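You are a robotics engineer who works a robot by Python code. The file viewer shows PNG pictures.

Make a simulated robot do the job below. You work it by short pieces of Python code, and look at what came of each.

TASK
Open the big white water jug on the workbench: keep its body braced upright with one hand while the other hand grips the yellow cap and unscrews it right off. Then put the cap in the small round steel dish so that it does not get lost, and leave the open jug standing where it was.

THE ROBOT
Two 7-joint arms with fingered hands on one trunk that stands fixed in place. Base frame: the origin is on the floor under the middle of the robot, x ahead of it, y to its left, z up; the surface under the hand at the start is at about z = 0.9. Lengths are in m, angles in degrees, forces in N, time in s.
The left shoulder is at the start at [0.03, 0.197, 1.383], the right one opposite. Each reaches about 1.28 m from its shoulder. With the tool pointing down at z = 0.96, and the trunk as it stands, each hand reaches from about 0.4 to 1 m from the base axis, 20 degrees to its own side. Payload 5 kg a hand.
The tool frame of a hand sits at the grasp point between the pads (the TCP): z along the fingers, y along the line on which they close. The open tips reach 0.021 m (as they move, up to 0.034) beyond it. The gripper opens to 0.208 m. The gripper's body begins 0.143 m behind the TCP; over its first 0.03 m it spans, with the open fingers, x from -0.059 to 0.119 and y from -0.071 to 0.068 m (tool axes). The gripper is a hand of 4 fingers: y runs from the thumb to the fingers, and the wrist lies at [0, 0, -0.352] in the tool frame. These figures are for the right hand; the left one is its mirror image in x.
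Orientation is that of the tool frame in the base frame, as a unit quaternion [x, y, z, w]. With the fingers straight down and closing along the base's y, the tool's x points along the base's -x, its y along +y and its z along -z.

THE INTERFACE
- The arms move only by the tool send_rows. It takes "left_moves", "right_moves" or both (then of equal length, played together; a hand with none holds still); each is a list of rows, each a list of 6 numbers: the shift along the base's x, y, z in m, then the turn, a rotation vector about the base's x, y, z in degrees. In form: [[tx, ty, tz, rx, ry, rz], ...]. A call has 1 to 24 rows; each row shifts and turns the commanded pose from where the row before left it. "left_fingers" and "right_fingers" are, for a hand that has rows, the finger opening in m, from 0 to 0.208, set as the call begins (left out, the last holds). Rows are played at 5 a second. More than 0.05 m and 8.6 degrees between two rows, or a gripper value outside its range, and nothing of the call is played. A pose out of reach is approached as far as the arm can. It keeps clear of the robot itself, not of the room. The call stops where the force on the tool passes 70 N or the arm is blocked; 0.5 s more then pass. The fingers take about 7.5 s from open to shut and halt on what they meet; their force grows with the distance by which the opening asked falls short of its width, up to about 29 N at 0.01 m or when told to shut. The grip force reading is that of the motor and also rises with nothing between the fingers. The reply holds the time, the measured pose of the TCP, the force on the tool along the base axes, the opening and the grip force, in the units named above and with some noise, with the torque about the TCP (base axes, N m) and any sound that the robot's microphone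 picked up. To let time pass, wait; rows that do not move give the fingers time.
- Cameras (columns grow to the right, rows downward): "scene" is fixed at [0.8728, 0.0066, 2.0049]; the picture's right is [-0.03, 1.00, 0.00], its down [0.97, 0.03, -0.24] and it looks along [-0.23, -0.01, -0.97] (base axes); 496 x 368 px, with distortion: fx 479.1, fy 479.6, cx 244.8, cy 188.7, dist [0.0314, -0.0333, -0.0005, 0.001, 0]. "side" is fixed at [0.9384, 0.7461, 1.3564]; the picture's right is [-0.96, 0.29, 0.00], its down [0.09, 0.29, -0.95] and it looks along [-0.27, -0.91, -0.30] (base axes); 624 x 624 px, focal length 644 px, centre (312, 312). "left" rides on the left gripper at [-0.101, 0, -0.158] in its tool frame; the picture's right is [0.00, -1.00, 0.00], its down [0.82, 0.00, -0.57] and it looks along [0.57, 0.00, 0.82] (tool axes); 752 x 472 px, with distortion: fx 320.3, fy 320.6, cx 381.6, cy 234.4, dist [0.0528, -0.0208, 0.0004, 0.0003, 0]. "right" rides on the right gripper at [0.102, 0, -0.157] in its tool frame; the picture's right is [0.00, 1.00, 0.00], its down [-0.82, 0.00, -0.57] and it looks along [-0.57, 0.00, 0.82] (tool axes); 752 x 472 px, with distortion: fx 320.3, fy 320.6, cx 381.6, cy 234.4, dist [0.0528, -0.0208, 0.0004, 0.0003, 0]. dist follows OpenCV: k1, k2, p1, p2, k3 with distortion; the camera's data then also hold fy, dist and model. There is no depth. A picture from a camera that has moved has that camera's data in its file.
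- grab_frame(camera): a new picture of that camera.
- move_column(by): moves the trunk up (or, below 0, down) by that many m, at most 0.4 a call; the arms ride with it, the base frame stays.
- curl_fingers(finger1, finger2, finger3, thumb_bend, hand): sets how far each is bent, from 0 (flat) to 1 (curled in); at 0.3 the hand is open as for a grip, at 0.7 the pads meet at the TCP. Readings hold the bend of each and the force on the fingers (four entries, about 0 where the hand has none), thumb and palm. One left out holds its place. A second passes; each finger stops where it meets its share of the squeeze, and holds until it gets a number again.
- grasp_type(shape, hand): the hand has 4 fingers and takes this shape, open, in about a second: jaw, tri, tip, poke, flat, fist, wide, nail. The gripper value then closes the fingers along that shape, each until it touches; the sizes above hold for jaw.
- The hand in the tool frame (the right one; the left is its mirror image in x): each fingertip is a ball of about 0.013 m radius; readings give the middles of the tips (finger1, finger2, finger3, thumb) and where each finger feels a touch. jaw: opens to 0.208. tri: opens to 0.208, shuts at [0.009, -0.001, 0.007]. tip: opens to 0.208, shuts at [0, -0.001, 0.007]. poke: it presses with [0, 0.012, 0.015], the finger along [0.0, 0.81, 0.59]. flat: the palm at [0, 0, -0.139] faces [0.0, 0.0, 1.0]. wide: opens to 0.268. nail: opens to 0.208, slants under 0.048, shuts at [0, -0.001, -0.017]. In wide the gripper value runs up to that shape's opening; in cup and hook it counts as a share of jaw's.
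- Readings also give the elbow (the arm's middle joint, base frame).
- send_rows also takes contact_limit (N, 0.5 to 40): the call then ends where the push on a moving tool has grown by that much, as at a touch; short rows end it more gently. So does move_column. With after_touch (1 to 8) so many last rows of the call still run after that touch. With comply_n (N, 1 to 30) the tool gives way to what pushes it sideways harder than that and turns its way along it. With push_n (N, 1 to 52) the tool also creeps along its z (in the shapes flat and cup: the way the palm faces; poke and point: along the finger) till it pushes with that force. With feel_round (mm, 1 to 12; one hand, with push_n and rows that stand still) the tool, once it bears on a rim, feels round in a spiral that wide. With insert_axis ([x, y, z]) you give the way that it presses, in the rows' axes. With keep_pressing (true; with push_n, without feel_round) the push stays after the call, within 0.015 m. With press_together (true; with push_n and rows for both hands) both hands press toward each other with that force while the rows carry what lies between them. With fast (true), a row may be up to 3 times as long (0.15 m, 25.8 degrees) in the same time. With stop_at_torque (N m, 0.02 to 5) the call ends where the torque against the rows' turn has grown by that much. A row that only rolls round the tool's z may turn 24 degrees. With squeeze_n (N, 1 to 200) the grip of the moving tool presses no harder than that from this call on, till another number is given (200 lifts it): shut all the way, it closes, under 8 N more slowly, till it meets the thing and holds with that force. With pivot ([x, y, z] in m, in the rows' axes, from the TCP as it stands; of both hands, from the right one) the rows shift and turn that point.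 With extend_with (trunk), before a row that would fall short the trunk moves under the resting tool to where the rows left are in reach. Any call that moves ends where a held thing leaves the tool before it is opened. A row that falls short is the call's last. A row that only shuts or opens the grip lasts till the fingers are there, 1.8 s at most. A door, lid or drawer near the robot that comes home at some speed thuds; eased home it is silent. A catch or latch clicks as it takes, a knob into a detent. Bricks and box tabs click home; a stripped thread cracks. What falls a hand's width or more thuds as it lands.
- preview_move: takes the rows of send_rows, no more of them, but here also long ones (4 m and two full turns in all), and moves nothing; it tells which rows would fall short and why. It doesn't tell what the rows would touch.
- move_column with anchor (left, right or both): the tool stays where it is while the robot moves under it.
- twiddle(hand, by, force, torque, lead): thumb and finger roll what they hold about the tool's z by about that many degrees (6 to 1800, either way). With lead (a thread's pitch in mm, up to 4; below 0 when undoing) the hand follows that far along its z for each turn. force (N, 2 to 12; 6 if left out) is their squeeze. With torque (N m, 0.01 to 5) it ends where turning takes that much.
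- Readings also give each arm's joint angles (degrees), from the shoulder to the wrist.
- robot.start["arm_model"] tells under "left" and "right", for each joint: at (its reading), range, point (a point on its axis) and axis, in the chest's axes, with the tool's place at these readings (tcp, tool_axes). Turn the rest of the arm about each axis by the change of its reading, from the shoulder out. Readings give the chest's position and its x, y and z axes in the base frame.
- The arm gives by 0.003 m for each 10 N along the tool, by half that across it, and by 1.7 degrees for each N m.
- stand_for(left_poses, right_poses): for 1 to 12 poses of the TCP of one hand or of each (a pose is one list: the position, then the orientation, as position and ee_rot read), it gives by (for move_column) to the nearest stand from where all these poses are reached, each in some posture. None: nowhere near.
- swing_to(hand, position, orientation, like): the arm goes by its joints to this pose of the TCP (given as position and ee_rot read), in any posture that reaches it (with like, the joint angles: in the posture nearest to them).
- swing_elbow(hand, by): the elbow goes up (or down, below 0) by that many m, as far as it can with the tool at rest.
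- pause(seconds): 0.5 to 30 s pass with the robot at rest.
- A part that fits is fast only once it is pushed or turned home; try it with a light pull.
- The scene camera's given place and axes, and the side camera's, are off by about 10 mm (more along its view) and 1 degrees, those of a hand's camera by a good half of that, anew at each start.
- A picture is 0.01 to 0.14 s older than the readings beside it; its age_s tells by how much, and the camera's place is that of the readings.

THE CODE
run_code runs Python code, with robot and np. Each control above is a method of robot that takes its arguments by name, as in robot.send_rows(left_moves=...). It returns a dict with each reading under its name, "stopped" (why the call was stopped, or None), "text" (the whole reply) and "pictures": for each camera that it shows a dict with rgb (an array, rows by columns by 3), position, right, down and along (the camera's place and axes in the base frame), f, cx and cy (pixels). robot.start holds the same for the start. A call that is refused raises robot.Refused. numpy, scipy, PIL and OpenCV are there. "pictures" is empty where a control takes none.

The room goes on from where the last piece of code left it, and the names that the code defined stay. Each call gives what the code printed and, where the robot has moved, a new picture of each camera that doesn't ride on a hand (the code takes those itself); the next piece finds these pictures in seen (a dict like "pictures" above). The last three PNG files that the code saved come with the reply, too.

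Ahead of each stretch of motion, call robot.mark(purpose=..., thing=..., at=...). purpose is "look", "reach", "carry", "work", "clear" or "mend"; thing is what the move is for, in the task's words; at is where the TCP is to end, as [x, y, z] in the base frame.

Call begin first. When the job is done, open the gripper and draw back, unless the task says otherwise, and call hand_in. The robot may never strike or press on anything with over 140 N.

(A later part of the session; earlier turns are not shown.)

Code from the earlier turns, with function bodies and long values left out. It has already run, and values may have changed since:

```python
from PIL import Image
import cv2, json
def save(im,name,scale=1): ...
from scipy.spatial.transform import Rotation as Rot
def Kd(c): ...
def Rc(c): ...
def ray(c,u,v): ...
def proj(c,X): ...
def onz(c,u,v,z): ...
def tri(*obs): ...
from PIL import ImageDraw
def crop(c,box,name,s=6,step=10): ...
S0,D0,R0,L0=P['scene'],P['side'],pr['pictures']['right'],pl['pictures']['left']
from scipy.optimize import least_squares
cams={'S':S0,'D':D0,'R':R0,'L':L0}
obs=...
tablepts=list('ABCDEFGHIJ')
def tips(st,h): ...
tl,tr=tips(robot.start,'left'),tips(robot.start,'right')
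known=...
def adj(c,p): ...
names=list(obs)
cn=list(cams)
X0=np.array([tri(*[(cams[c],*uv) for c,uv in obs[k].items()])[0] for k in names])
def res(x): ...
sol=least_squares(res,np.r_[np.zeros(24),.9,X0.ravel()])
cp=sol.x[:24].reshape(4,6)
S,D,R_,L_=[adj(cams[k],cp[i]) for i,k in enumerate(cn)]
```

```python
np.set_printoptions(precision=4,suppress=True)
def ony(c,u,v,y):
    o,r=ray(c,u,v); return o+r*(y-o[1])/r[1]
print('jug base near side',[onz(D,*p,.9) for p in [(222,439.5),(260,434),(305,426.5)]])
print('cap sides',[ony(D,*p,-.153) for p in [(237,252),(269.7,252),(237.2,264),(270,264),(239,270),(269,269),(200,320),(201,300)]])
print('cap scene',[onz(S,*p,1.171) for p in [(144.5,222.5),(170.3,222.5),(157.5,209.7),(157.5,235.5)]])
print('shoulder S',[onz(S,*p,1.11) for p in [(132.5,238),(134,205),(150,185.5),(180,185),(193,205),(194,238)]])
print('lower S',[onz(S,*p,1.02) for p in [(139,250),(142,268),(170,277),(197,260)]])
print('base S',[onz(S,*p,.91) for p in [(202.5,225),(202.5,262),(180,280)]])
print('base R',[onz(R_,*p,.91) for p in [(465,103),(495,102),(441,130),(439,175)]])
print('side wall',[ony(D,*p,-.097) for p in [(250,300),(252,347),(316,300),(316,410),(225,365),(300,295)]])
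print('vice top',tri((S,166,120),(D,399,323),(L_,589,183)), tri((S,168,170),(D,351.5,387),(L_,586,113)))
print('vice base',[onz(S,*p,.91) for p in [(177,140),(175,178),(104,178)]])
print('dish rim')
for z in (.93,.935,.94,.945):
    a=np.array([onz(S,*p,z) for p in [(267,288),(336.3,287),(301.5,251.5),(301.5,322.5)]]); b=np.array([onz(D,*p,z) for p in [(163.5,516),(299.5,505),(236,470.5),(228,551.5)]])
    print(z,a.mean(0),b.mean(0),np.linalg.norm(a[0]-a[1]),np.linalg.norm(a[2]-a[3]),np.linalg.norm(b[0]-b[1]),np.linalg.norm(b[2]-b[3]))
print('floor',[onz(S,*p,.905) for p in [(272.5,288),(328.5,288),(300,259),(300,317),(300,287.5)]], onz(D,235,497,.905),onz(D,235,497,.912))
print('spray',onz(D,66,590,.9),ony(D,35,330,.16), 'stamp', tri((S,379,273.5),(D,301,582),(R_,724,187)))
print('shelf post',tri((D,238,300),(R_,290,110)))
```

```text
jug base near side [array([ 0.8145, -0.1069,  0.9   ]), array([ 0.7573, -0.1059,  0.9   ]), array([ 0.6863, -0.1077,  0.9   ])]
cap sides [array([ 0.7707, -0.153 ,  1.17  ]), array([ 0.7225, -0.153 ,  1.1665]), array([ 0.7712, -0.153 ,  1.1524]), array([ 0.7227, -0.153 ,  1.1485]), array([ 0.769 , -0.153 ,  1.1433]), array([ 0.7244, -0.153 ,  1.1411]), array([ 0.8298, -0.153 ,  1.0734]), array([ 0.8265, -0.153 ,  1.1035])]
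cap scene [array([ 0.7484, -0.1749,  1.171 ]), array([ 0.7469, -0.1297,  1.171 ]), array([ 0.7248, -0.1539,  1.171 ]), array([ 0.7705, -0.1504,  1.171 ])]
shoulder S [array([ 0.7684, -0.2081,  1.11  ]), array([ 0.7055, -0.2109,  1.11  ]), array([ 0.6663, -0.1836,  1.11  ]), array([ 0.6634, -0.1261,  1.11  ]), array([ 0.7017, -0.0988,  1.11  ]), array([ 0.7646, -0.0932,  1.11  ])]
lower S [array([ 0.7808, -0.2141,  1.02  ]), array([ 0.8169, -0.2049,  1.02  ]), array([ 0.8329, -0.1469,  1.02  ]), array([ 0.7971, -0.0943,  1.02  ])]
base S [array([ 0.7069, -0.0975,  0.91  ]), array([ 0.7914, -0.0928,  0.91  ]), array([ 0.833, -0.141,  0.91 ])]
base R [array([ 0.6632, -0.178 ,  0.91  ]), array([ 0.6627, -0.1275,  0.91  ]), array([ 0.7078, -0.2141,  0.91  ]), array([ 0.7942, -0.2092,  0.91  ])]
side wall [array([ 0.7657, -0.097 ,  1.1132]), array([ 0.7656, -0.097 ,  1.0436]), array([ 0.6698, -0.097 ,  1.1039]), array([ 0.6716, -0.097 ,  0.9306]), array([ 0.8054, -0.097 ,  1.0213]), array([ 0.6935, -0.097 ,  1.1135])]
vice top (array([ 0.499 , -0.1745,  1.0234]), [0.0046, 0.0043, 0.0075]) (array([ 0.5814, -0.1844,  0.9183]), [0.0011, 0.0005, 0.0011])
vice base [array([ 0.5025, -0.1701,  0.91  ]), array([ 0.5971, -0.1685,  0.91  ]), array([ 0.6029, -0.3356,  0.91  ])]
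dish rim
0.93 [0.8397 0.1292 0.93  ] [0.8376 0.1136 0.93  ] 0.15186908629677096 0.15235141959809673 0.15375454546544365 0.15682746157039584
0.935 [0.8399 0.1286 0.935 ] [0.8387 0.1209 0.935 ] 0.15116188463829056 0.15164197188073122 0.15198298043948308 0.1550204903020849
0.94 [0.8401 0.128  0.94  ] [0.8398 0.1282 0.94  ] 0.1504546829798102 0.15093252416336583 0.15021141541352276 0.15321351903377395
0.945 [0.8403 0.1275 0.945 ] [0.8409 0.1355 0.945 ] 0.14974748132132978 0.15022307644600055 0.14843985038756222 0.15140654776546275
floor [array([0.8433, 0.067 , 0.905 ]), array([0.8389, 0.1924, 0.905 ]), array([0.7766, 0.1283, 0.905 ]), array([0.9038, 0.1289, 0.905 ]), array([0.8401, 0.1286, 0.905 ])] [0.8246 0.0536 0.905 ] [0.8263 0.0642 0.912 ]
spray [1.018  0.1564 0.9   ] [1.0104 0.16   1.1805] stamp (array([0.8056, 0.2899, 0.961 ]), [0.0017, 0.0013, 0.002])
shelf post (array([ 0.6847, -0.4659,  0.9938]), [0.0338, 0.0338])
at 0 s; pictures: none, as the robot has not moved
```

```python
print('post foot',onz(R_,326,61,0), 'post', tri((S,60,236),(R_,215,178)))
o,r=ray(D,233,200)
for y in (-.45,-.5,-.55,-.6): print(ony(D,233,200,y))
JC=np.array([.748,-.153]); JY=np.radians(3.2)
def rbox(z,a=.085,b=.058,rr=.028):
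    pts=[]
    for k,(sx,sy) in enumerate([(1,1),(-1,1),(-1,-1),(1,-1)]):
        for t in np.linspace(0,np.pi/2,8)+k*np.pi/2: pts.append([sx*(a-rr)+rr*np.cos(t),sy*(b-rr)+rr*np.sin(t),0])
    pts.append(pts[0])
    return Rot.from_rotvec([0,0,JY]).apply(pts)+[*JC,z]
def circ(c,r): 
    t=np.linspace(0,2*np.pi,40); return np.array(c)+np.c_[r*np.cos(t),r*np.sin(t),0*t]
def over(c,box,s,curves):
    im=Image.fromarray(np.asarray(c['rgb']).astype(np.uint8)).crop(box); im=im.resize((int(im.width*s),int(im.height*s)),Image.BICUBIC); d=ImageDraw.Draw(im)
    for cu in curves:
        p=(proj(c,cu)-box[:2]+.5)*s; d.line([tuple(q) for q in p],fill='red')
    return im
def row(ims,name):
    W=sum(i.width for i in ims);H=max(i.height for i in ims);o=Image.new('RGB',(W,H));x=0
    for i in ims:o.paste(i,(x,0));x+=i.width
    o.save(name)
CAP=np.array([.7471,-.1527,1.1707])
cu=[rbox(.91),rbox(1.01),circ(CAP,.0235),circ(CAP-[0,0,.024],.024)]
row([over(S,(115,170,220,295),6,cu),over(D,(185,235,330,450),3.5,cu),over(R_,(425,90,575,260),4,cu)],'a.png')
def path(p0,R0_,p1,R1_,n,ease=False):
    rv=np.degrees((R1_*R0_.inv()).as_rotvec()); d=np.array(p1)-p0
    return [[*(d/n),*(rv/n)] for _ in range(n)]
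st=robot.start
RD=Rot.from_quat([0,1,0,0])
RL=Rot.from_euler('z',3.2,degrees=True)*Rot.from_euler('x',-70,degrees=True)*Rot.from_euler('z',-90,degrees=True)*RD
print(RL.as_matrix())
zl=RL.apply([0,0,1])
GL=np.array([.748,-.153,.965])-zl*.013
PL=GL-zl*.115
print(GL,PL)
pv=robot.preview_move(left_moves=path(st['left_position'],Rot.from_quat(st['left_ee_rot']),PL,RL,16)+path(PL,RL,GL,RL,4),
  right_moves=[[*((np.array([.747,-.153,1.23])-st['right_position'])/20),0,0,-12]]*20)
print(pv['text'])
```

```text
post foot [ 0.7044 -0.5396  0.    ] post (array([ 0.7352, -0.4598,  1.0576]), [0.0921, 0.0921])
[ 0.7206 -0.45    1.2051]
[ 0.7118 -0.5     1.1985]
[ 0.703  -0.55    1.1919]
[ 0.6942 -0.6     1.1852]
[[-0.0191  0.9984  0.0525]
 [ 0.3415  0.0558 -0.9382]
 [-0.9397 -0.     -0.342 ]]
[ 0.7473 -0.1408  0.9694] [ 0.7413 -0.0329  1.0088]
every row is in reach
left fingertips at the last pose, as now bent (base frame): [[0.865, -0.155, 1.004], [0.864, -0.142, 0.969], [0.863, -0.13, 0.934], [0.627, -0.154, 0.97]]
right fingertips at the last pose, as now bent (base frame): [[0.663, -0.243, 1.223], [0.645, -0.211, 1.223], [0.626, -0.179, 1.223], [0.848, -0.094, 1.226]]
at 0 s; pictures: scene, side, a.png
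```

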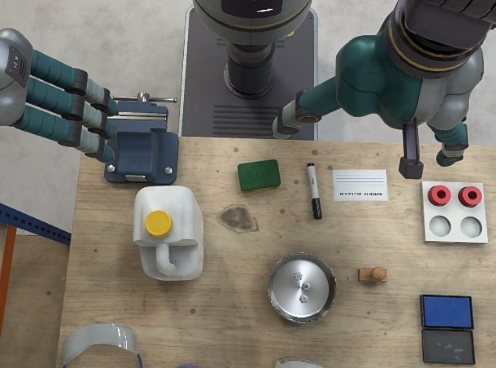

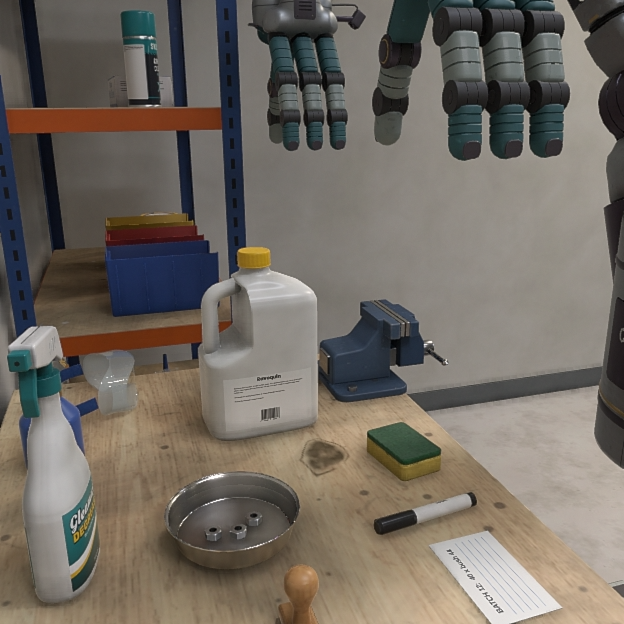

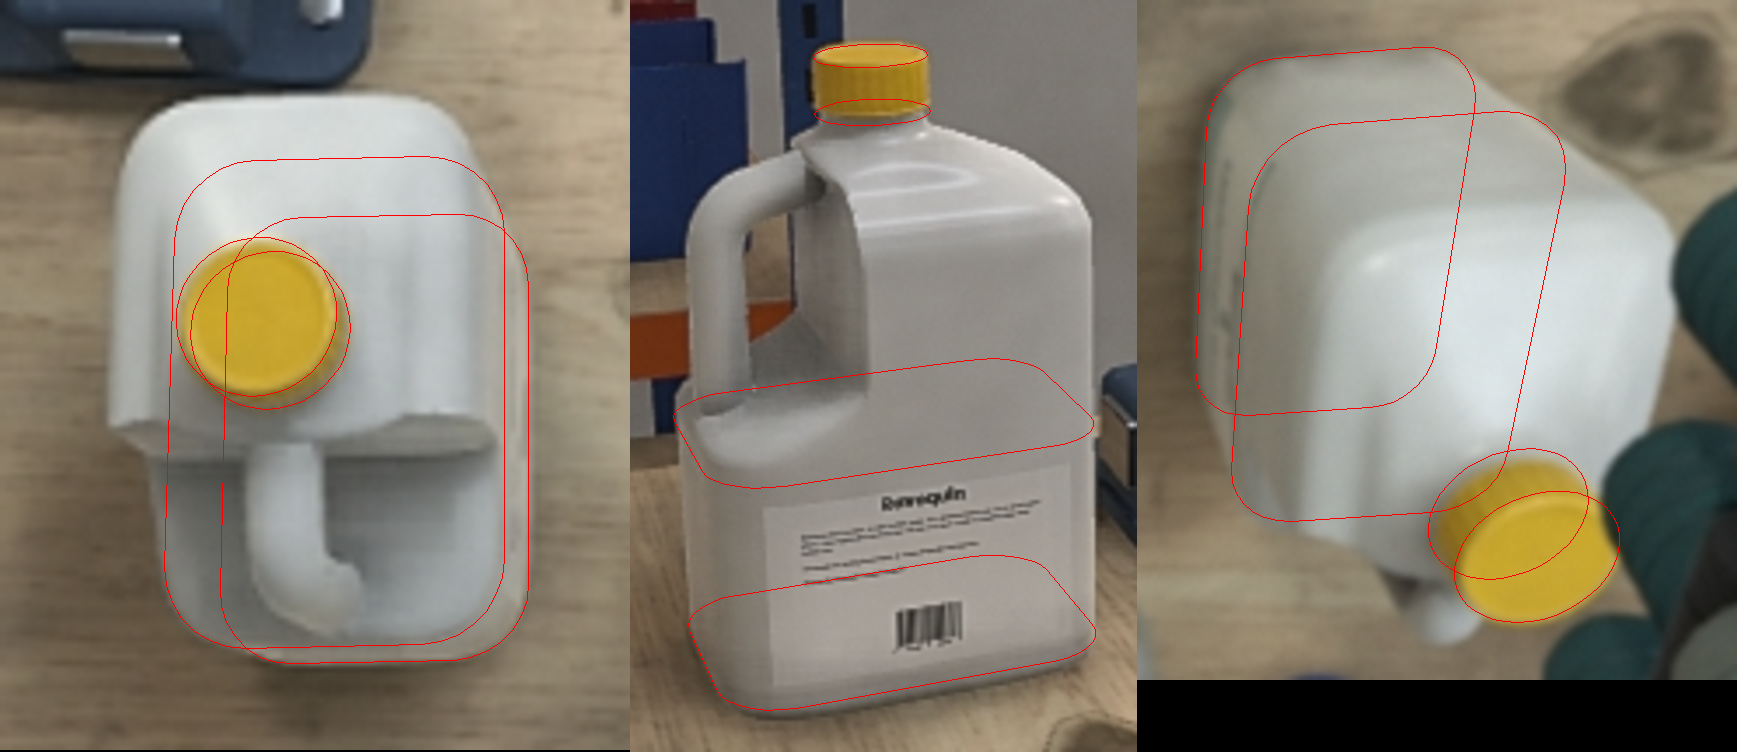

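```python
def pose(st,h): return np.array(st[h+'_position']),Rot.from_quat(st[h+'_ee_rot'])
def rows_of(p0,R0_,poses):
    out=[]
    for p,R in poses:
        out.append([float(v) for v in (*(np.array(p)-p0),*np.degrees((R*R0_.inv()).as_rotvec()))]); p0,R0_=np.array(p),R
    return out
def prof(n,a=2,b=2):
    w=np.ones(n)
    for i in range(a): w[i]=(i+1)/(a+1)
    for i in range(b): w[-1-i]=min(w[-1-i],(i+1)/(b+1))
    return np.cumsum(w)/w.sum()
def bez(pts,t):
    pts=[np.array(p,float) for p in pts]
    while len(pts)>1: pts=[a*(1-t)+b*t for a,b in zip(pts,pts[1:])]
    return pts[0]
def slerp(A,B,t): return Rot.from_rotvec((B*A.inv()).as_rotvec()*t)*A
def mx(r): r=np.array(r); return np.linalg.norm(r[:,:3],axis=1).max(),np.linalg.norm(r[:,3:],axis=1).max()
GL=np.array([.7475,-.153,.972])-zl*.013; PL=GL-zl*.095
p0,Q0=pose(robot.start,'left')
ps=[(bez([p0,PL-zl*.12+[0,0,.02],PL],t),slerp(Q0,RL,min(1,t/.95))) for t in prof(16,2,1)]
rl=rows_of(p0,Q0,ps); print(mx(rl)); print(robot.preview_move(left_moves=rl)['text'])
robot.mark(purpose='reach',thing='white water jug',at=GL.tolist())
st=robot.send_rows(left_moves=rl)
print(st['text'])
L1=robot.grab_frame(camera='left')['pictures']['left']
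cu=[rbox(.91),rbox(1.02),circ(CAP,.0235),circ(CAP-[0,0,.021],.024)]
over(L1,(0,0,752,472),1.6,cu[:2]).save('a.png')
```

```text
(np.float64(0.040353846308055566), np.float64(7.7582234526447715))
every row is in reach
left fingertips at the last pose, as now bent (base frame): [[0.859, -0.066, 1.043], [0.858, -0.053, 1.008], [0.857, -0.04, 0.973], [0.621, -0.065, 1.009]]
time: 4.3
left_position: [0.7413, -0.052, 1.011]
left_ee_rot: [0.561, 0.598, -0.396, 0.415]
left_ft_force: [0.1, 0.0, -0.5]
left_moment: [0.02, -0.01, 0.04]
left_width: 0.2078
left_finger_force: 0.0
left_shape: jaw
left_bend: [0.3, 0.3, 0.3, 0.3]
left_finger forces: [0.0, 0.0, 0.0, 0.1, 0.0, 0.0]
left_fingertips: [[-0.037, 0.1172, 0.0074], [0.0, 0.117, 0.0081], [0.0365, 0.1166, 0.0082], [0.0004, -0.1196, 0.006]]
left_joint angles: [41.2, 76.3, 43.9, 85.2, 6.8, 42.2, -24.2]
left_elbow: [0.4025, 0.4956, 1.3612]
right_position: [0.6345, -0.3269, 1.3264]
right_ee_rot: [-0.001, 1.0, -0.001, -0.001]
right_ft_force: [0.8, -0.8, 0.9]
right_moment: [0.0, -0.01, 0.03]
right_width: 0.208
right_finger_force: 0.0
right_shape: jaw
right_bend: [0.3, 0.3, 0.3, 0.3]
right_finger forces: [0.0, 0.0, 0.0, 0.1, 0.1, 0.0]
right_fingertips: [[0.0375, 0.1161, 0.0092], [-0.0004, 0.116, 0.0089], [-0.0366, 0.1162, 0.0095], [0.0005, -0.1187, 0.0053]]
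right_joint angles: [4.5, 15.9, 3.1, 95.7, -22.4, 69.3, -83.3]
right_elbow: [0.2032, -0.3626, 1.8023]
left joints allow a turn about the tool's z of: [190.0, -230.0]
trunk travel left (down, up): [-0.236, 0.254]
chest position: [0.005, 0.0006, 1.3824]
chest axes: [[1.0, -0.0001, -0.004], [0.0001, 1.0, 0.0], [0.004, 0.0, 1.0]]
at 4 s; pictures: scene, side, a.png
```

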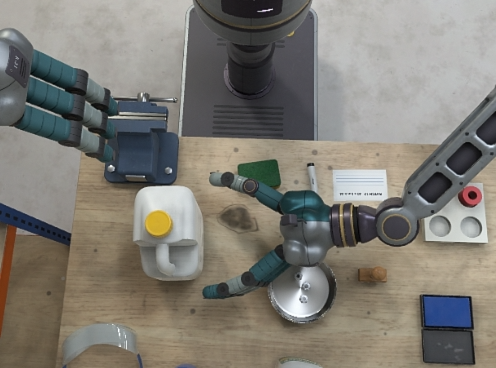

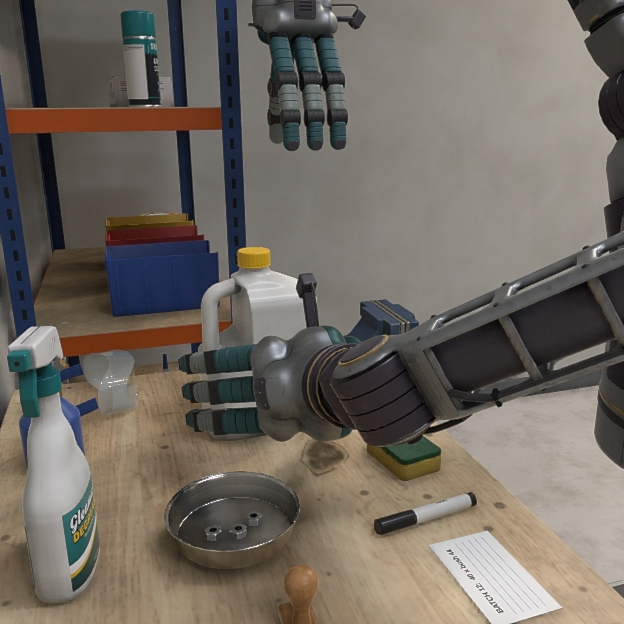

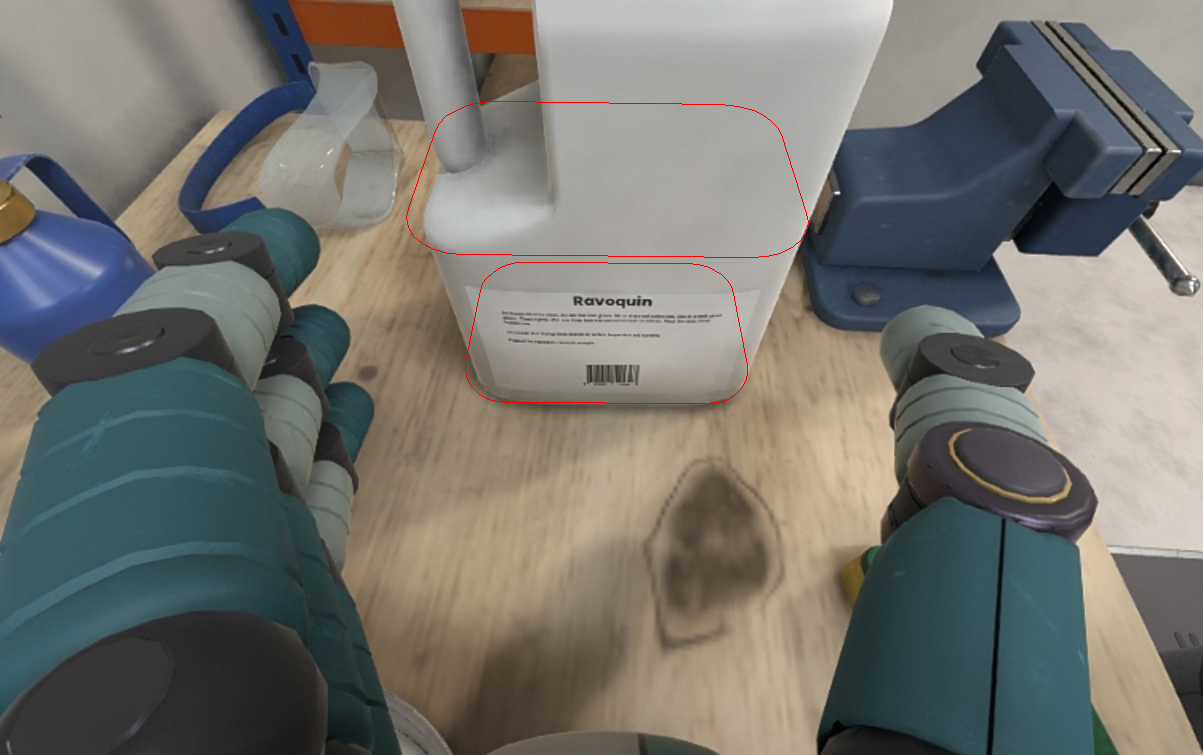

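```python
GL=GL+[-.0005,0,-.002]
rl=rows_of(PL,RL,[(PL+(GL-PL)*t,RL) for t in prof(5,1,2)])
st=robot.send_rows(left_moves=rl,left_fingers=.198)
print(st['stopped'],st['left_position'],st['left_ft_force'],st['left_finger forces'])
if st['stopped'] is None and max(st['left_finger forces'])<1:
    robot.mark(purpose='work',thing='white water jug (brace its body)',at=GL.tolist())
    st=robot.send_rows(left_moves=[[0]*6],left_fingers=.15,squeeze_n=22)
    print(st['text'])
L2=robot.grab_frame(camera='left')['pictures']['left']; save(L2['rgb'],'a.png',1.5)
```

```text
None [0.7468, -0.142, 0.9753] [1.3, 0.7, 0.3] [0.1, 0.1, 0.0, 0.0, 0.0, 0.0]
time: 7.4
left_position: [0.7467, -0.1417, 0.9762]
left_ee_rot: [0.56, 0.596, -0.395, 0.417]
left_ft_force: [3.1, 0.2, 0.0]
left_mean force: [1.05, 0.35, 0.06]
left_moment: [0.02, 0.09, 0.05]
left_width: 0.1616
left_finger_force: 22.1
left_shape: jaw
left_bend: [0.4, 0.39, 0.39, 0.38]
left_finger forces: [8.3, 8.4, 8.2, 0.0, 22.0, 0.1]
left_fingertips: [[-0.0371, 0.0918, 0.008], [-0.0004, 0.0934, 0.0085], [0.0374, 0.0927, 0.0081], [-0.0002, -0.0988, 0.0066]]
left_touch: [[-0.0365, 0.0821, 0.0083], [0.0004, 0.0815, 0.0079], [0.0359, 0.0822, 0.0086], [-0.0002, -0.0869, 0.0004]]
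left_joint angles: [35.4, 82.6, 43.5, 82.6, 7.1, 36.2, -24.8]
left_elbow: [0.4393, 0.4471, 1.3236]
right_position: [0.6348, -0.3273, 1.3261]
right_ee_rot: [-0.001, 1.0, 0.0, -0.001]
right_ft_force: [0.4, -0.2, -0.3]
right_mean force: [0.02, 0.01, -0.06]
right_moment: [-0.01, -0.02, -0.01]
right_width: 0.208
right_finger_force: 0.1
right_shape: jaw
right_bend: [0.3, 0.3, 0.3, 0.3]
right_finger forces: [0.0, 0.0, 0.0, 0.1, 0.1, 0.1]
right_fingertips: [[0.0375, 0.1161, 0.0092], [-0.0004, 0.116, 0.0089], [-0.0366, 0.1162, 0.0095], [0.0005, -0.1187, 0.0053]]
right_joint angles: [4.5, 15.9, 3.1, 95.7, -22.4, 69.3, -83.3]
right_elbow: [0.2032, -0.3626, 1.8023]
left joints allow a turn about the tool's z of: [190.0, -230.0]
trunk travel left (down, up): [-0.236, 0.254]
chest position: [0.0055, 0.0002, 1.3824]
chest axes: [[1.0, 0.0, -0.0044], [0.0, 1.0, 0.0003], [0.0044, -0.0003, 1.0]]
at 7 s; pictures: scene, side, a.png
```

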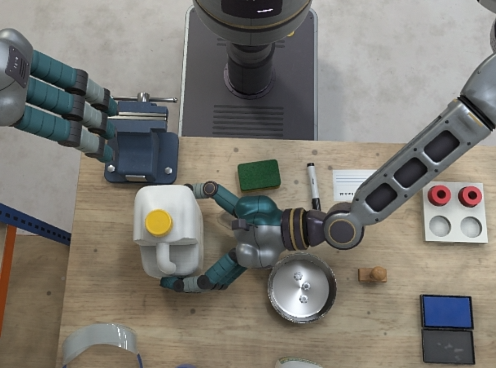

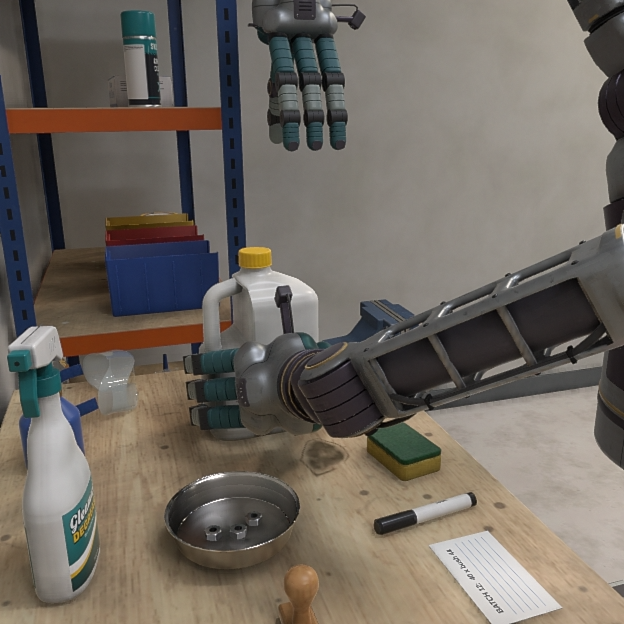

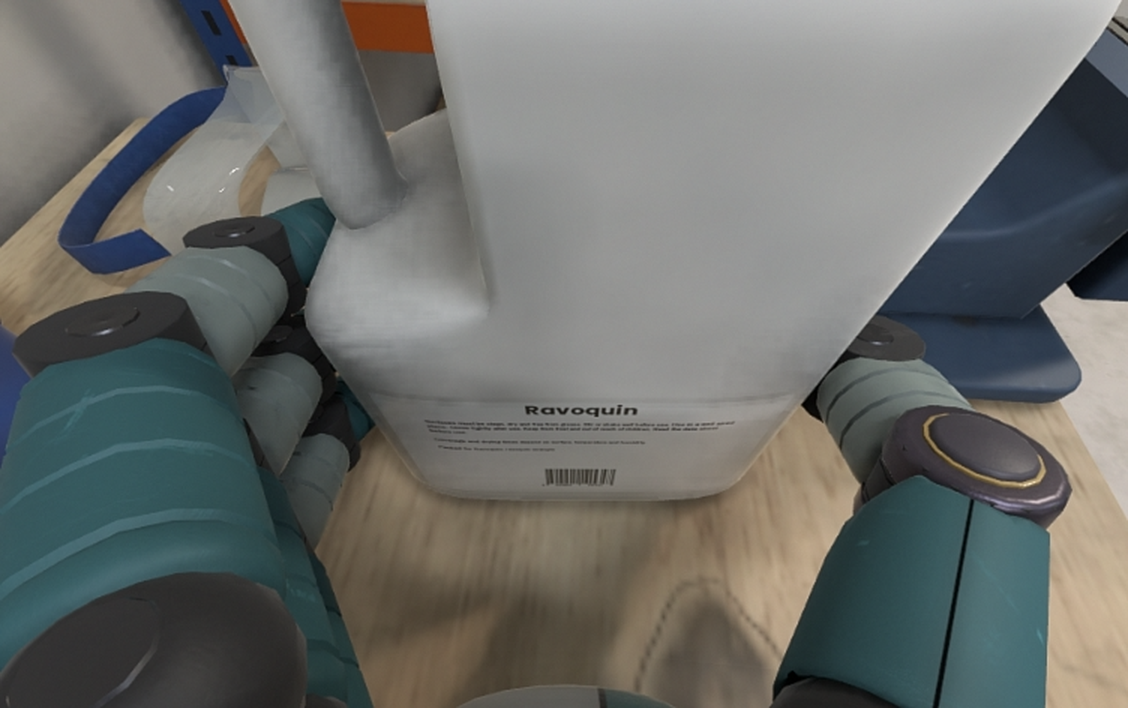

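```python
robot.mark(purpose='reach',thing='yellow cap',at=[.746,-.153,1.176])
st=robot.grasp_type(shape='tri',hand='right')
print(st['right_fingertips'],st['right_bend'])
def RZ(a): return Rot.from_euler('z',a,degrees=True)*RD
p0,Q0=pose(st,'right')
A1=-185
H=np.array([.746,-.153,1.235])-RZ(A1).apply([.010,-.001,0])
ps=[(bez([p0,H+[0,0,.07],H],t),RZ(A1*t)) for t in prof(24,2,1)]
rr=rows_of(p0,Q0,ps); print(mx(rr)); pv=robot.preview_move(right_moves=rr); print(pv['text'])
if 'every row' in pv['text']:
    st=robot.send_rows(right_moves=rr,right_fingers=.08)
    print(st['text'])
R1=robot.grab_frame(camera='right')['pictures']['right']
over(R1,(0,0,752,472),1.6,cu[2:]).save('a.png')
```

```text
[[0.0375, 0.1161, 0.0092], [-0.0004, 0.116, 0.0089], [-0.0363, 0.1613, -0.0174], [0.0004, -0.1198, 0.0061]] [0.3, 0.3, 0.0, 0.25]
(np.float64(0.01685394403384896), np.float64(8.222222222222243))
every row is in reach
right fingertips at the last pose, as now bent (base frame): [[0.761, -0.272, 1.228], [0.724, -0.268, 1.228], [0.684, -0.311, 1.255], [0.745, -0.033, 1.231]]
time: 14.3
left_position: [0.7455, -0.1402, 0.9748]
left_ee_rot: [0.56, 0.597, -0.395, 0.418]
left_ft_force: [1.9, -0.8, 0.1]
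left_moment: [0.02, 0.05, 0.05]
left_width: 0.1602
left_finger_force: 22.2
left_shape: jaw
left_bend: [0.4, 0.39, 0.39, 0.39]
left_finger forces: [8.2, 8.3, 8.2, 0.0, 22.3, 0.0]
left_fingertips: [[-0.0371, 0.0918, 0.008], [0.0, 0.0923, 0.0076], [0.0374, 0.0926, 0.0078], [-0.0002, -0.0988, 0.0066]]
left_touch: [[-0.0379, 0.0808, 0.0081], [-0.0004, 0.0815, 0.0081], [0.0373, 0.0822, 0.0085], [0.0002, -0.087, 0.0009]]
left_joint angles: [35.5, 82.6, 43.5, 82.8, 7.1, 36.0, -24.9]
left_elbow: [0.4383, 0.4455, 1.3247]
right_position: [0.7332, -0.1526, 1.2381]
right_ee_rot: [0.999, -0.044, -0.003, -0.002]
right_ft_force: [0.4, 0.6, -0.8]
right_moment: [0.01, -0.04, 0.02]
right_width: 0.0803
right_finger_force: 0.1
right_shape: tri
right_bend: [0.55, 0.55, 0.0, 0.55]
right_finger forces: [0.0, 0.1, 0.0, 0.0, 0.0, 0.0]
right_fingertips: [[0.0369, 0.0519, 0.0086], [-0.0007, 0.0526, 0.0081], [-0.0369, 0.1639, -0.0201], [-0.0001, -0.0548, 0.0049]]
right_joint angles: [-28.8, 37.3, -29.5, 86.2, -2.8, 61.9, 100.8]
right_elbow: [0.3232, -0.1912, 1.7667]
right joints allow a turn about the tool's z of: [110.0, -300.0]
trunk travel left (down, up): [-0.236, 0.254]
chest position: [0.006, 0.0007, 1.3819]
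chest axes: [[1.0, 0.0, -0.0047], [0.0, 1.0, -0.0003], [0.0047, 0.0003, 1.0]]
at 14 s; pictures: scene, side, a.png
```

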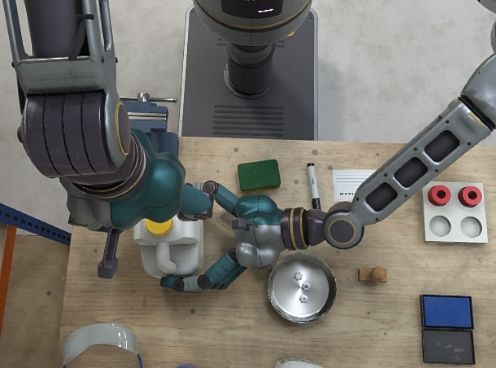

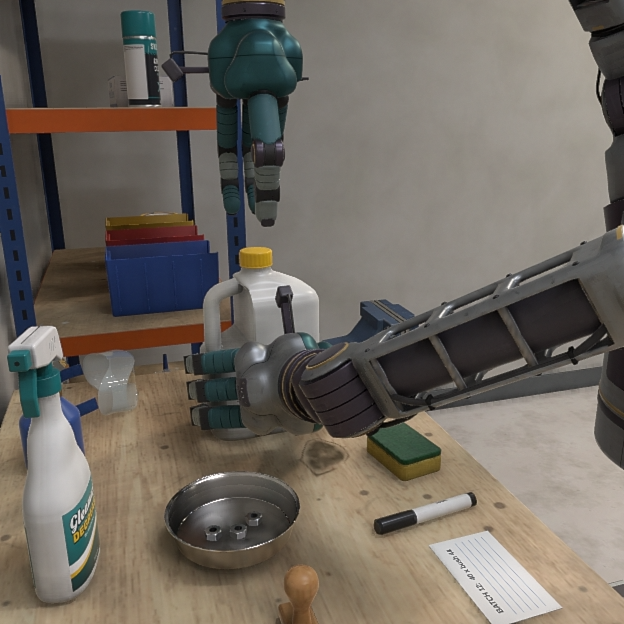

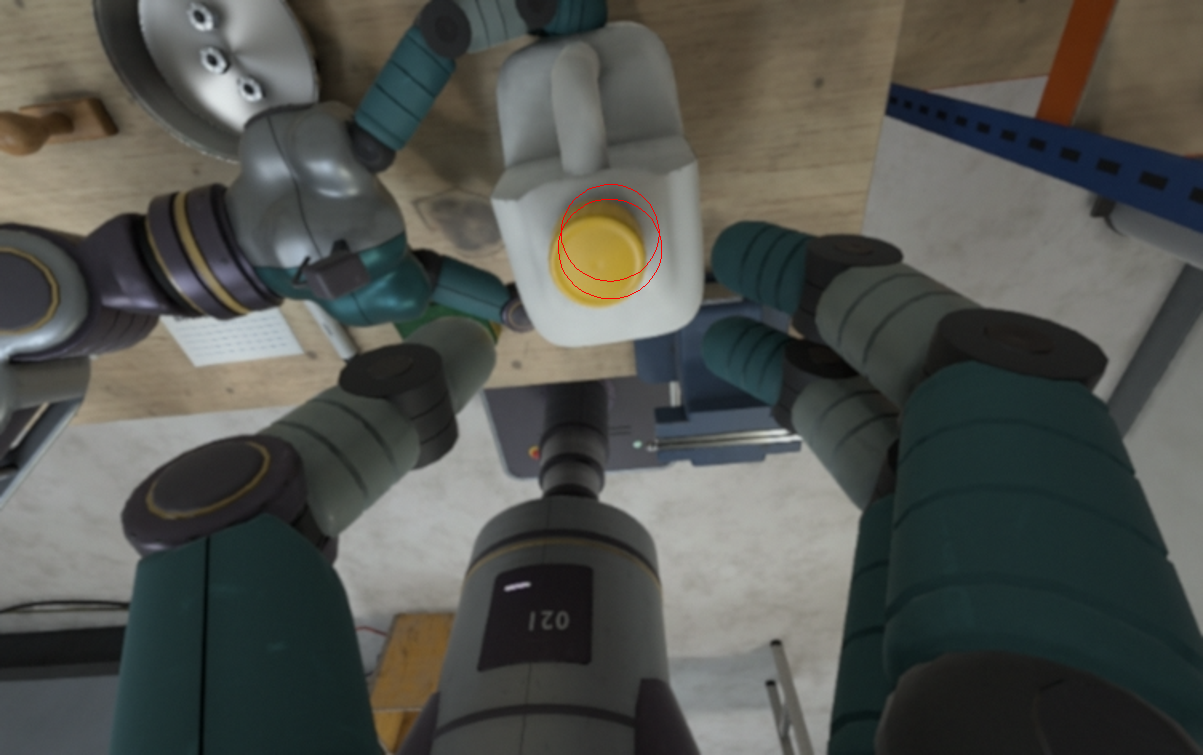

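```python
def fix(c,k):
    i=cn.index(k)
    if k in 'SD': return adj(c,cp[i])
    M=Rc(c).T@Rc(cams[k]); return adj(c,np.r_[M@cp[i,:3],M@cp[i,3:]])
def ball(c,X,r=.013):
    t=np.linspace(0,2*np.pi,30); d=X-c['position']; d/=np.linalg.norm(d); a=np.cross(d,c['down']);a/=np.linalg.norm(a);b=np.cross(d,a)
    return X+r*(np.outer(np.cos(t),a)+np.outer(np.sin(t),b))
D1,S1,R1c=fix(seen['side'],'D'),fix(seen['scene'],'S'),fix(R1,'R')
C1=CAP+[-.003,.001,0]
cc=[circ(C1,.0235),circ(C1-[0,0,.021],.024)]
t=tips(st,'right'); print(t)
row([over(D1,(205,170,305,290),7,cc+[ball(D1,x) for x in t[[0,1,3]]]),over(R1c,(250,100,520,270),4,cc+[ball(R1c,x) for x in t[[0,1,3]]])],'a.png')
def ymask(c,box):
    hsv=cv2.cvtColor(np.asarray(c['rgb']).astype(np.uint8),cv2.COLOR_RGB2HSV)
    m=(hsv[...,0]>18)&(hsv[...,0]<32)&(hsv[...,1]>130)&(hsv[...,2]>70); mm=np.zeros_like(m); mm[box[1]:box[3],box[0]:box[2]]=1
    v,u=np.nonzero(m&mm); return u.mean(),v.mean(),u.min(),u.max(),v.min(),v.max(),len(u)
a=ymask(D1,(220,230,290,290)); b=ymask(R1c,(320,100,430,220)); print(ymask(D,(220,230,290,290)),a,b)
print(tri((D1,*a[:2]),(R1c,*b[:2])))
```

```text
[[ 0.7653 -0.2075  1.2291]
 [ 0.7278 -0.2049  1.2298]
 [ 0.6821 -0.3127  1.2578]
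 [ 0.7379 -0.098   1.2334]]
(np.float64(253.4336569579288), np.float64(257.7168284789644), np.int64(237), np.int64(269), np.int64(247), np.int64(268), 618) (np.float64(255.52435064935065), np.float64(257.47402597402595), np.int64(240), np.int64(271), np.int64(247), np.int64(268), 616) (np.float64(372.87293956043953), np.float64(158.03811813186815), np.int64(345), np.int64(402), np.int64(126), np.int64(190), 2912)
(array([ 0.7436, -0.152 ,  1.1604]), [0.0005, 0.0005])
at 14 s; pictures: a.png
```

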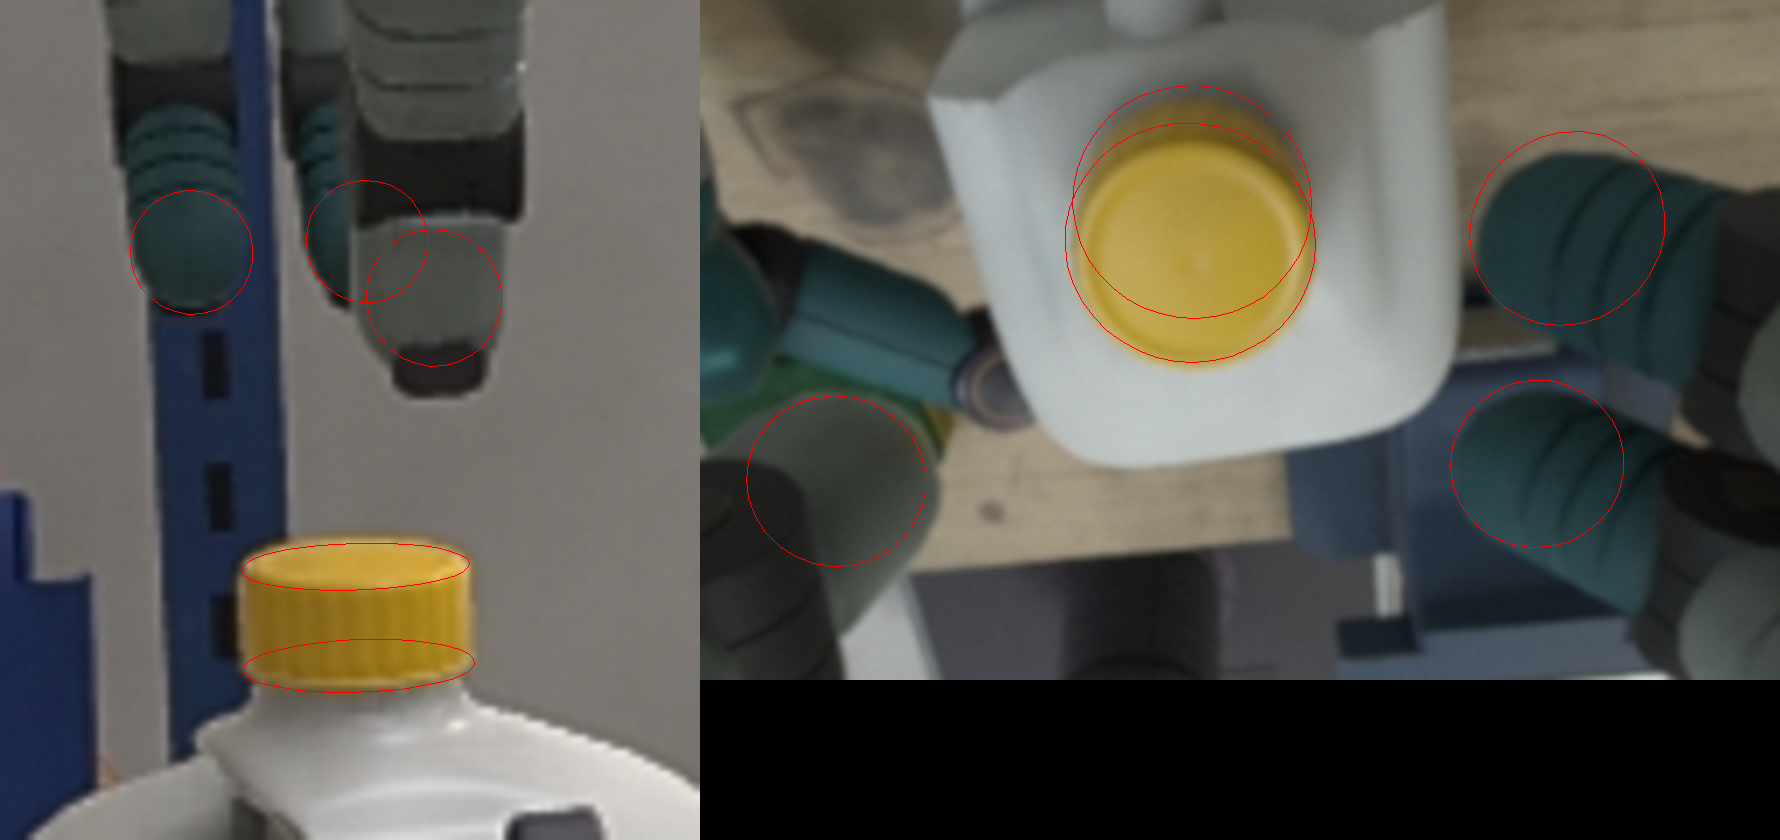

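```python
print('left cam top',ony(D1,284,286,-.03))
c=robot.grab_frame(camera='right')['pictures']['right']; print('tcp now',c['position']-RZ(A1).apply([.102,0,-.157]),H)
CX=np.array([.7438,-.152,0]); OFF=np.array([.010,-.001,0]); A2=-245
ps=[]
for t in prof(9,1,2):
    a=A1+(A2-A1)*t; cen=np.array([.746,-.153,1.235])*(1-t)+(CX+[0,0,1.1685])*t
    ps.append((cen-RZ(a).apply(OFF),RZ(a)))
rr=rows_of(H,RZ(A1),ps); print(mx(rr),ps[-1][0]); pv=robot.preview_move(right_moves=rr); print(pv['text'])
if 'every row' in pv['text']:
    st=robot.send_rows(right_moves=rr,right_fingers=.068)
    print(st['text'])
R2=fix(robot.grab_frame(camera='right')['pictures']['right'],'R'); D2=fix(robot.grab_frame(camera='side')['pictures']['side'],'D')
t=tips(st,'right'); C1=CX+[0,0,1.1712]; cc=[circ(C1,.0235),circ(C1-[0,0,.021],.024)]
row([over(D2,(195,200,315,310),7,cc+[ball(D2,x) for x in t[[0,1,3]]]),over(R2,(250,120,520,290),4,cc+[ball(R2,x) for x in t[[0,1,3]]])],'a.png')
```

```text
left cam top [ 0.7336 -0.03    1.1475]
tcp now [ 0.7338 -0.1529  1.2376] [ 0.736  -0.1531  1.235 ]
(np.float64(0.008997441369265032), np.float64(8.000000000000021)) [ 0.7387 -0.1434  1.1685]
every row is in reach
right fingertips at the last pose, as now bent (base frame): [[0.706, -0.199, 1.163], [0.69, -0.165, 1.163], [0.573, -0.179, 1.191], [0.787, -0.12, 1.166]]
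time: 16.6
left_position: [0.7455, -0.1401, 0.9748]
left_ee_rot: [0.56, 0.597, -0.395, 0.418]
left_ft_force: [2.0, -1.7, 0.7]
left_moment: [0.01, 0.01, 0.04]
left_width: 0.1602
left_finger_force: 21.9
left_shape: jaw
left_bend: [0.4, 0.39, 0.39, 0.39]
left_finger forces: [8.3, 8.2, 8.1, 0.0, 22.5, 0.1]
left_fingertips: [[-0.0371, 0.0918, 0.008], [0.0, 0.0923, 0.0076], [0.0374, 0.0926, 0.0078], [-0.0002, -0.0988, 0.0066]]
left_touch: [[-0.0364, 0.0812, 0.0077], [0.0005, 0.0821, 0.009], [0.0361, 0.0817, 0.0087], [-0.0007, -0.0873, 0.001]]
left_joint angles: [35.5, 82.6, 43.5, 82.9, 7.1, 36.0, -24.9]
left_elbow: [0.4383, 0.4455, 1.3247]
right_position: [0.7386, -0.1427, 1.1707]
right_ee_rot: [0.842, -0.539, -0.001, -0.002]
right_ft_force: [-0.7, 0.1, 0.1]
right_moment: [0.05, -0.09, 0.01]
right_width: 0.0668
right_finger_force: 0.1
right_shape: tri
right_bend: [0.57, 0.57, 0.04, 0.57]
right_finger forces: [0.0, 0.1, 0.0, 0.1, 0.0, 0.0]
right_fingertips: [[0.0368, 0.0451, 0.0087], [0.0007, 0.0459, 0.0089], [-0.0372, 0.1552, -0.0116], [0.0003, -0.0499, 0.0059]]
right_joint angles: [-35.8, 45.5, -43.0, 89.0, 11.3, 55.4, 151.2]
right_elbow: [0.34, -0.1272, 1.7444]
right joints allow a turn about the tool's z of: [50.0, -360.0]
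trunk travel left (down, up): [-0.236, 0.254]
chest position: [0.0062, 0.0011, 1.3819]
chest axes: [[1.0, -0.0001, -0.0049], [0.0001, 1.0, -0.0006], [0.0049, 0.0006, 1.0]]
at 17 s; pictures: scene, side, a.png
```

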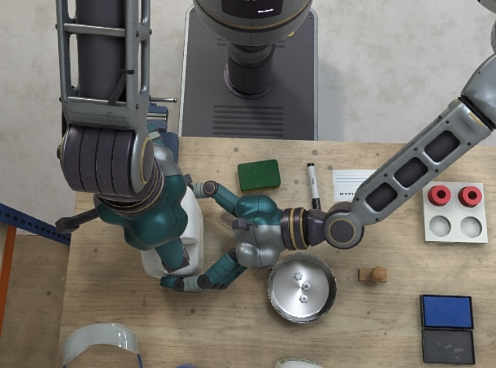

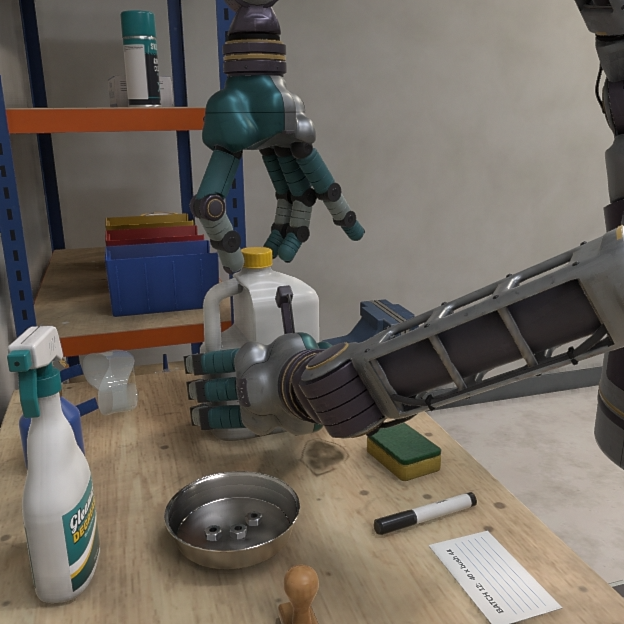

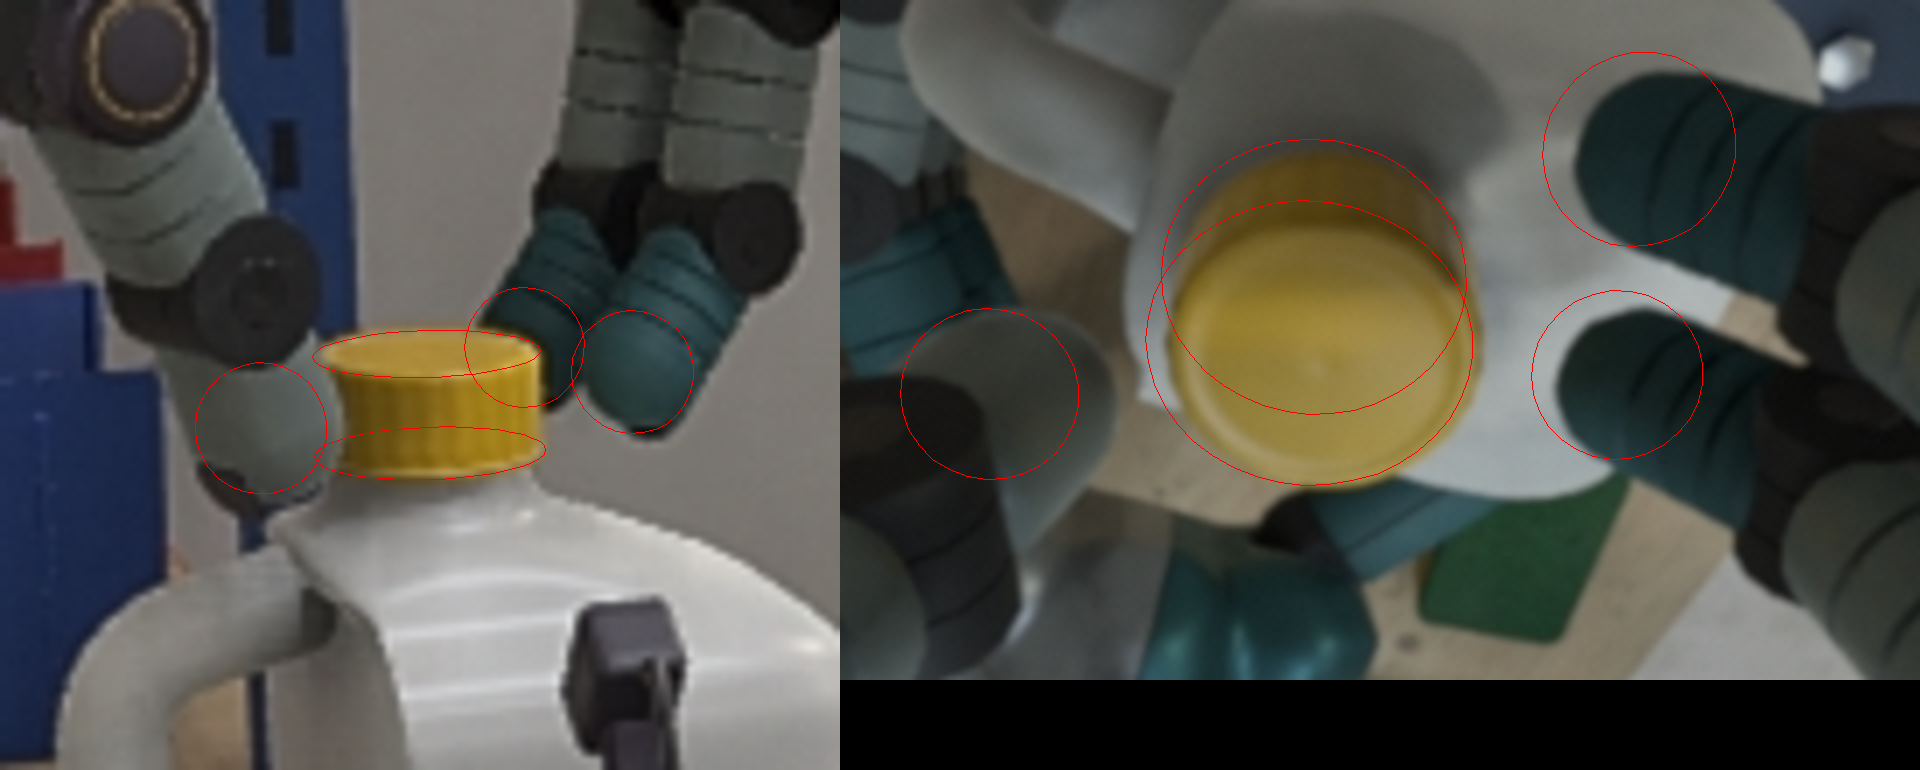

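```python
def rep(st):
    print('t',st['time'],'stopped',st['stopped'])
    for h in ('right','left'):
        print(h,{k[len(h)+1:]:v for k,v in st.items() if k.startswith(h) and not any(s in k for s in ('shape','bend','elbow')) and (h=='right' or not any(s in k for s in ('tips','touch','joint')))})
    for l in st['text'].split('\n'):
        if not l.startswith(('left_','right_','time','trunk','chest')): print(l)
st=robot.send_rows(right_moves=[[0,0,-.0015,0,0,0]]+[[0]*6]*6,right_fingers=0.0,squeeze_n=200)
rep(st)
def look(name='a.png',box=(195,190,315,310)):
    global R2,D2
    R2=fix(robot.grab_frame(camera='right')['pictures']['right'],'R'); D2=fix(robot.grab_frame(camera='side')['pictures']['side'],'D')
    row([over(D2,box,6,cc),over(R2,(250,110,520,290),4,[])],name)
look()
```

```text
t 18.5 stopped None
right {'position': [0.7383, -0.1435, 1.1691], 'ee_rot': [0.843, -0.538, 0.0, -0.002], 'ft_force': [-1.8, -0.5, 0.6], 'mean force': [0.31, 0.33, -0.24], 'moment': [-0.01, 0.0, -0.03], 'width': 0.0377, 'finger_force': 4.9, 'finger forces': [0.8, 0.0, 0.0, 0.1, 0.2, 0.0], 'fingertips': [[0.0356, 0.0221, 0.0091], [-0.0004, 0.0332, 0.0086], [-0.0371, 0.1596, -0.0154], [0.0008, -0.039, 0.0053]], 'touch': [[0.0292, 0.013, 0.0091], None, None, None], 'joint angles': [-35.8, 45.6, -42.9, 89.1, 11.3, 55.3, 151.1], "joints allow a turn about the tool's z of": [50.0, -360.0]}
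left {'position': [0.7455, -0.1402, 0.9748], 'ee_rot': [0.56, 0.597, -0.395, 0.418], 'ft_force': [1.9, -0.9, 0.3], 'mean force': [1.58, -1.17, -0.02], 'moment': [0.0, 0.01, 0.07], 'width': 0.1602, 'finger_force': 22.4, 'finger forces': [8.1, 8.3, 8.0, 0.0, 22.5, 0.0]}
right joints allow a turn about the tool's z of: [50.0, -360.0]
at 18 s; pictures: scene, side, a.png
```

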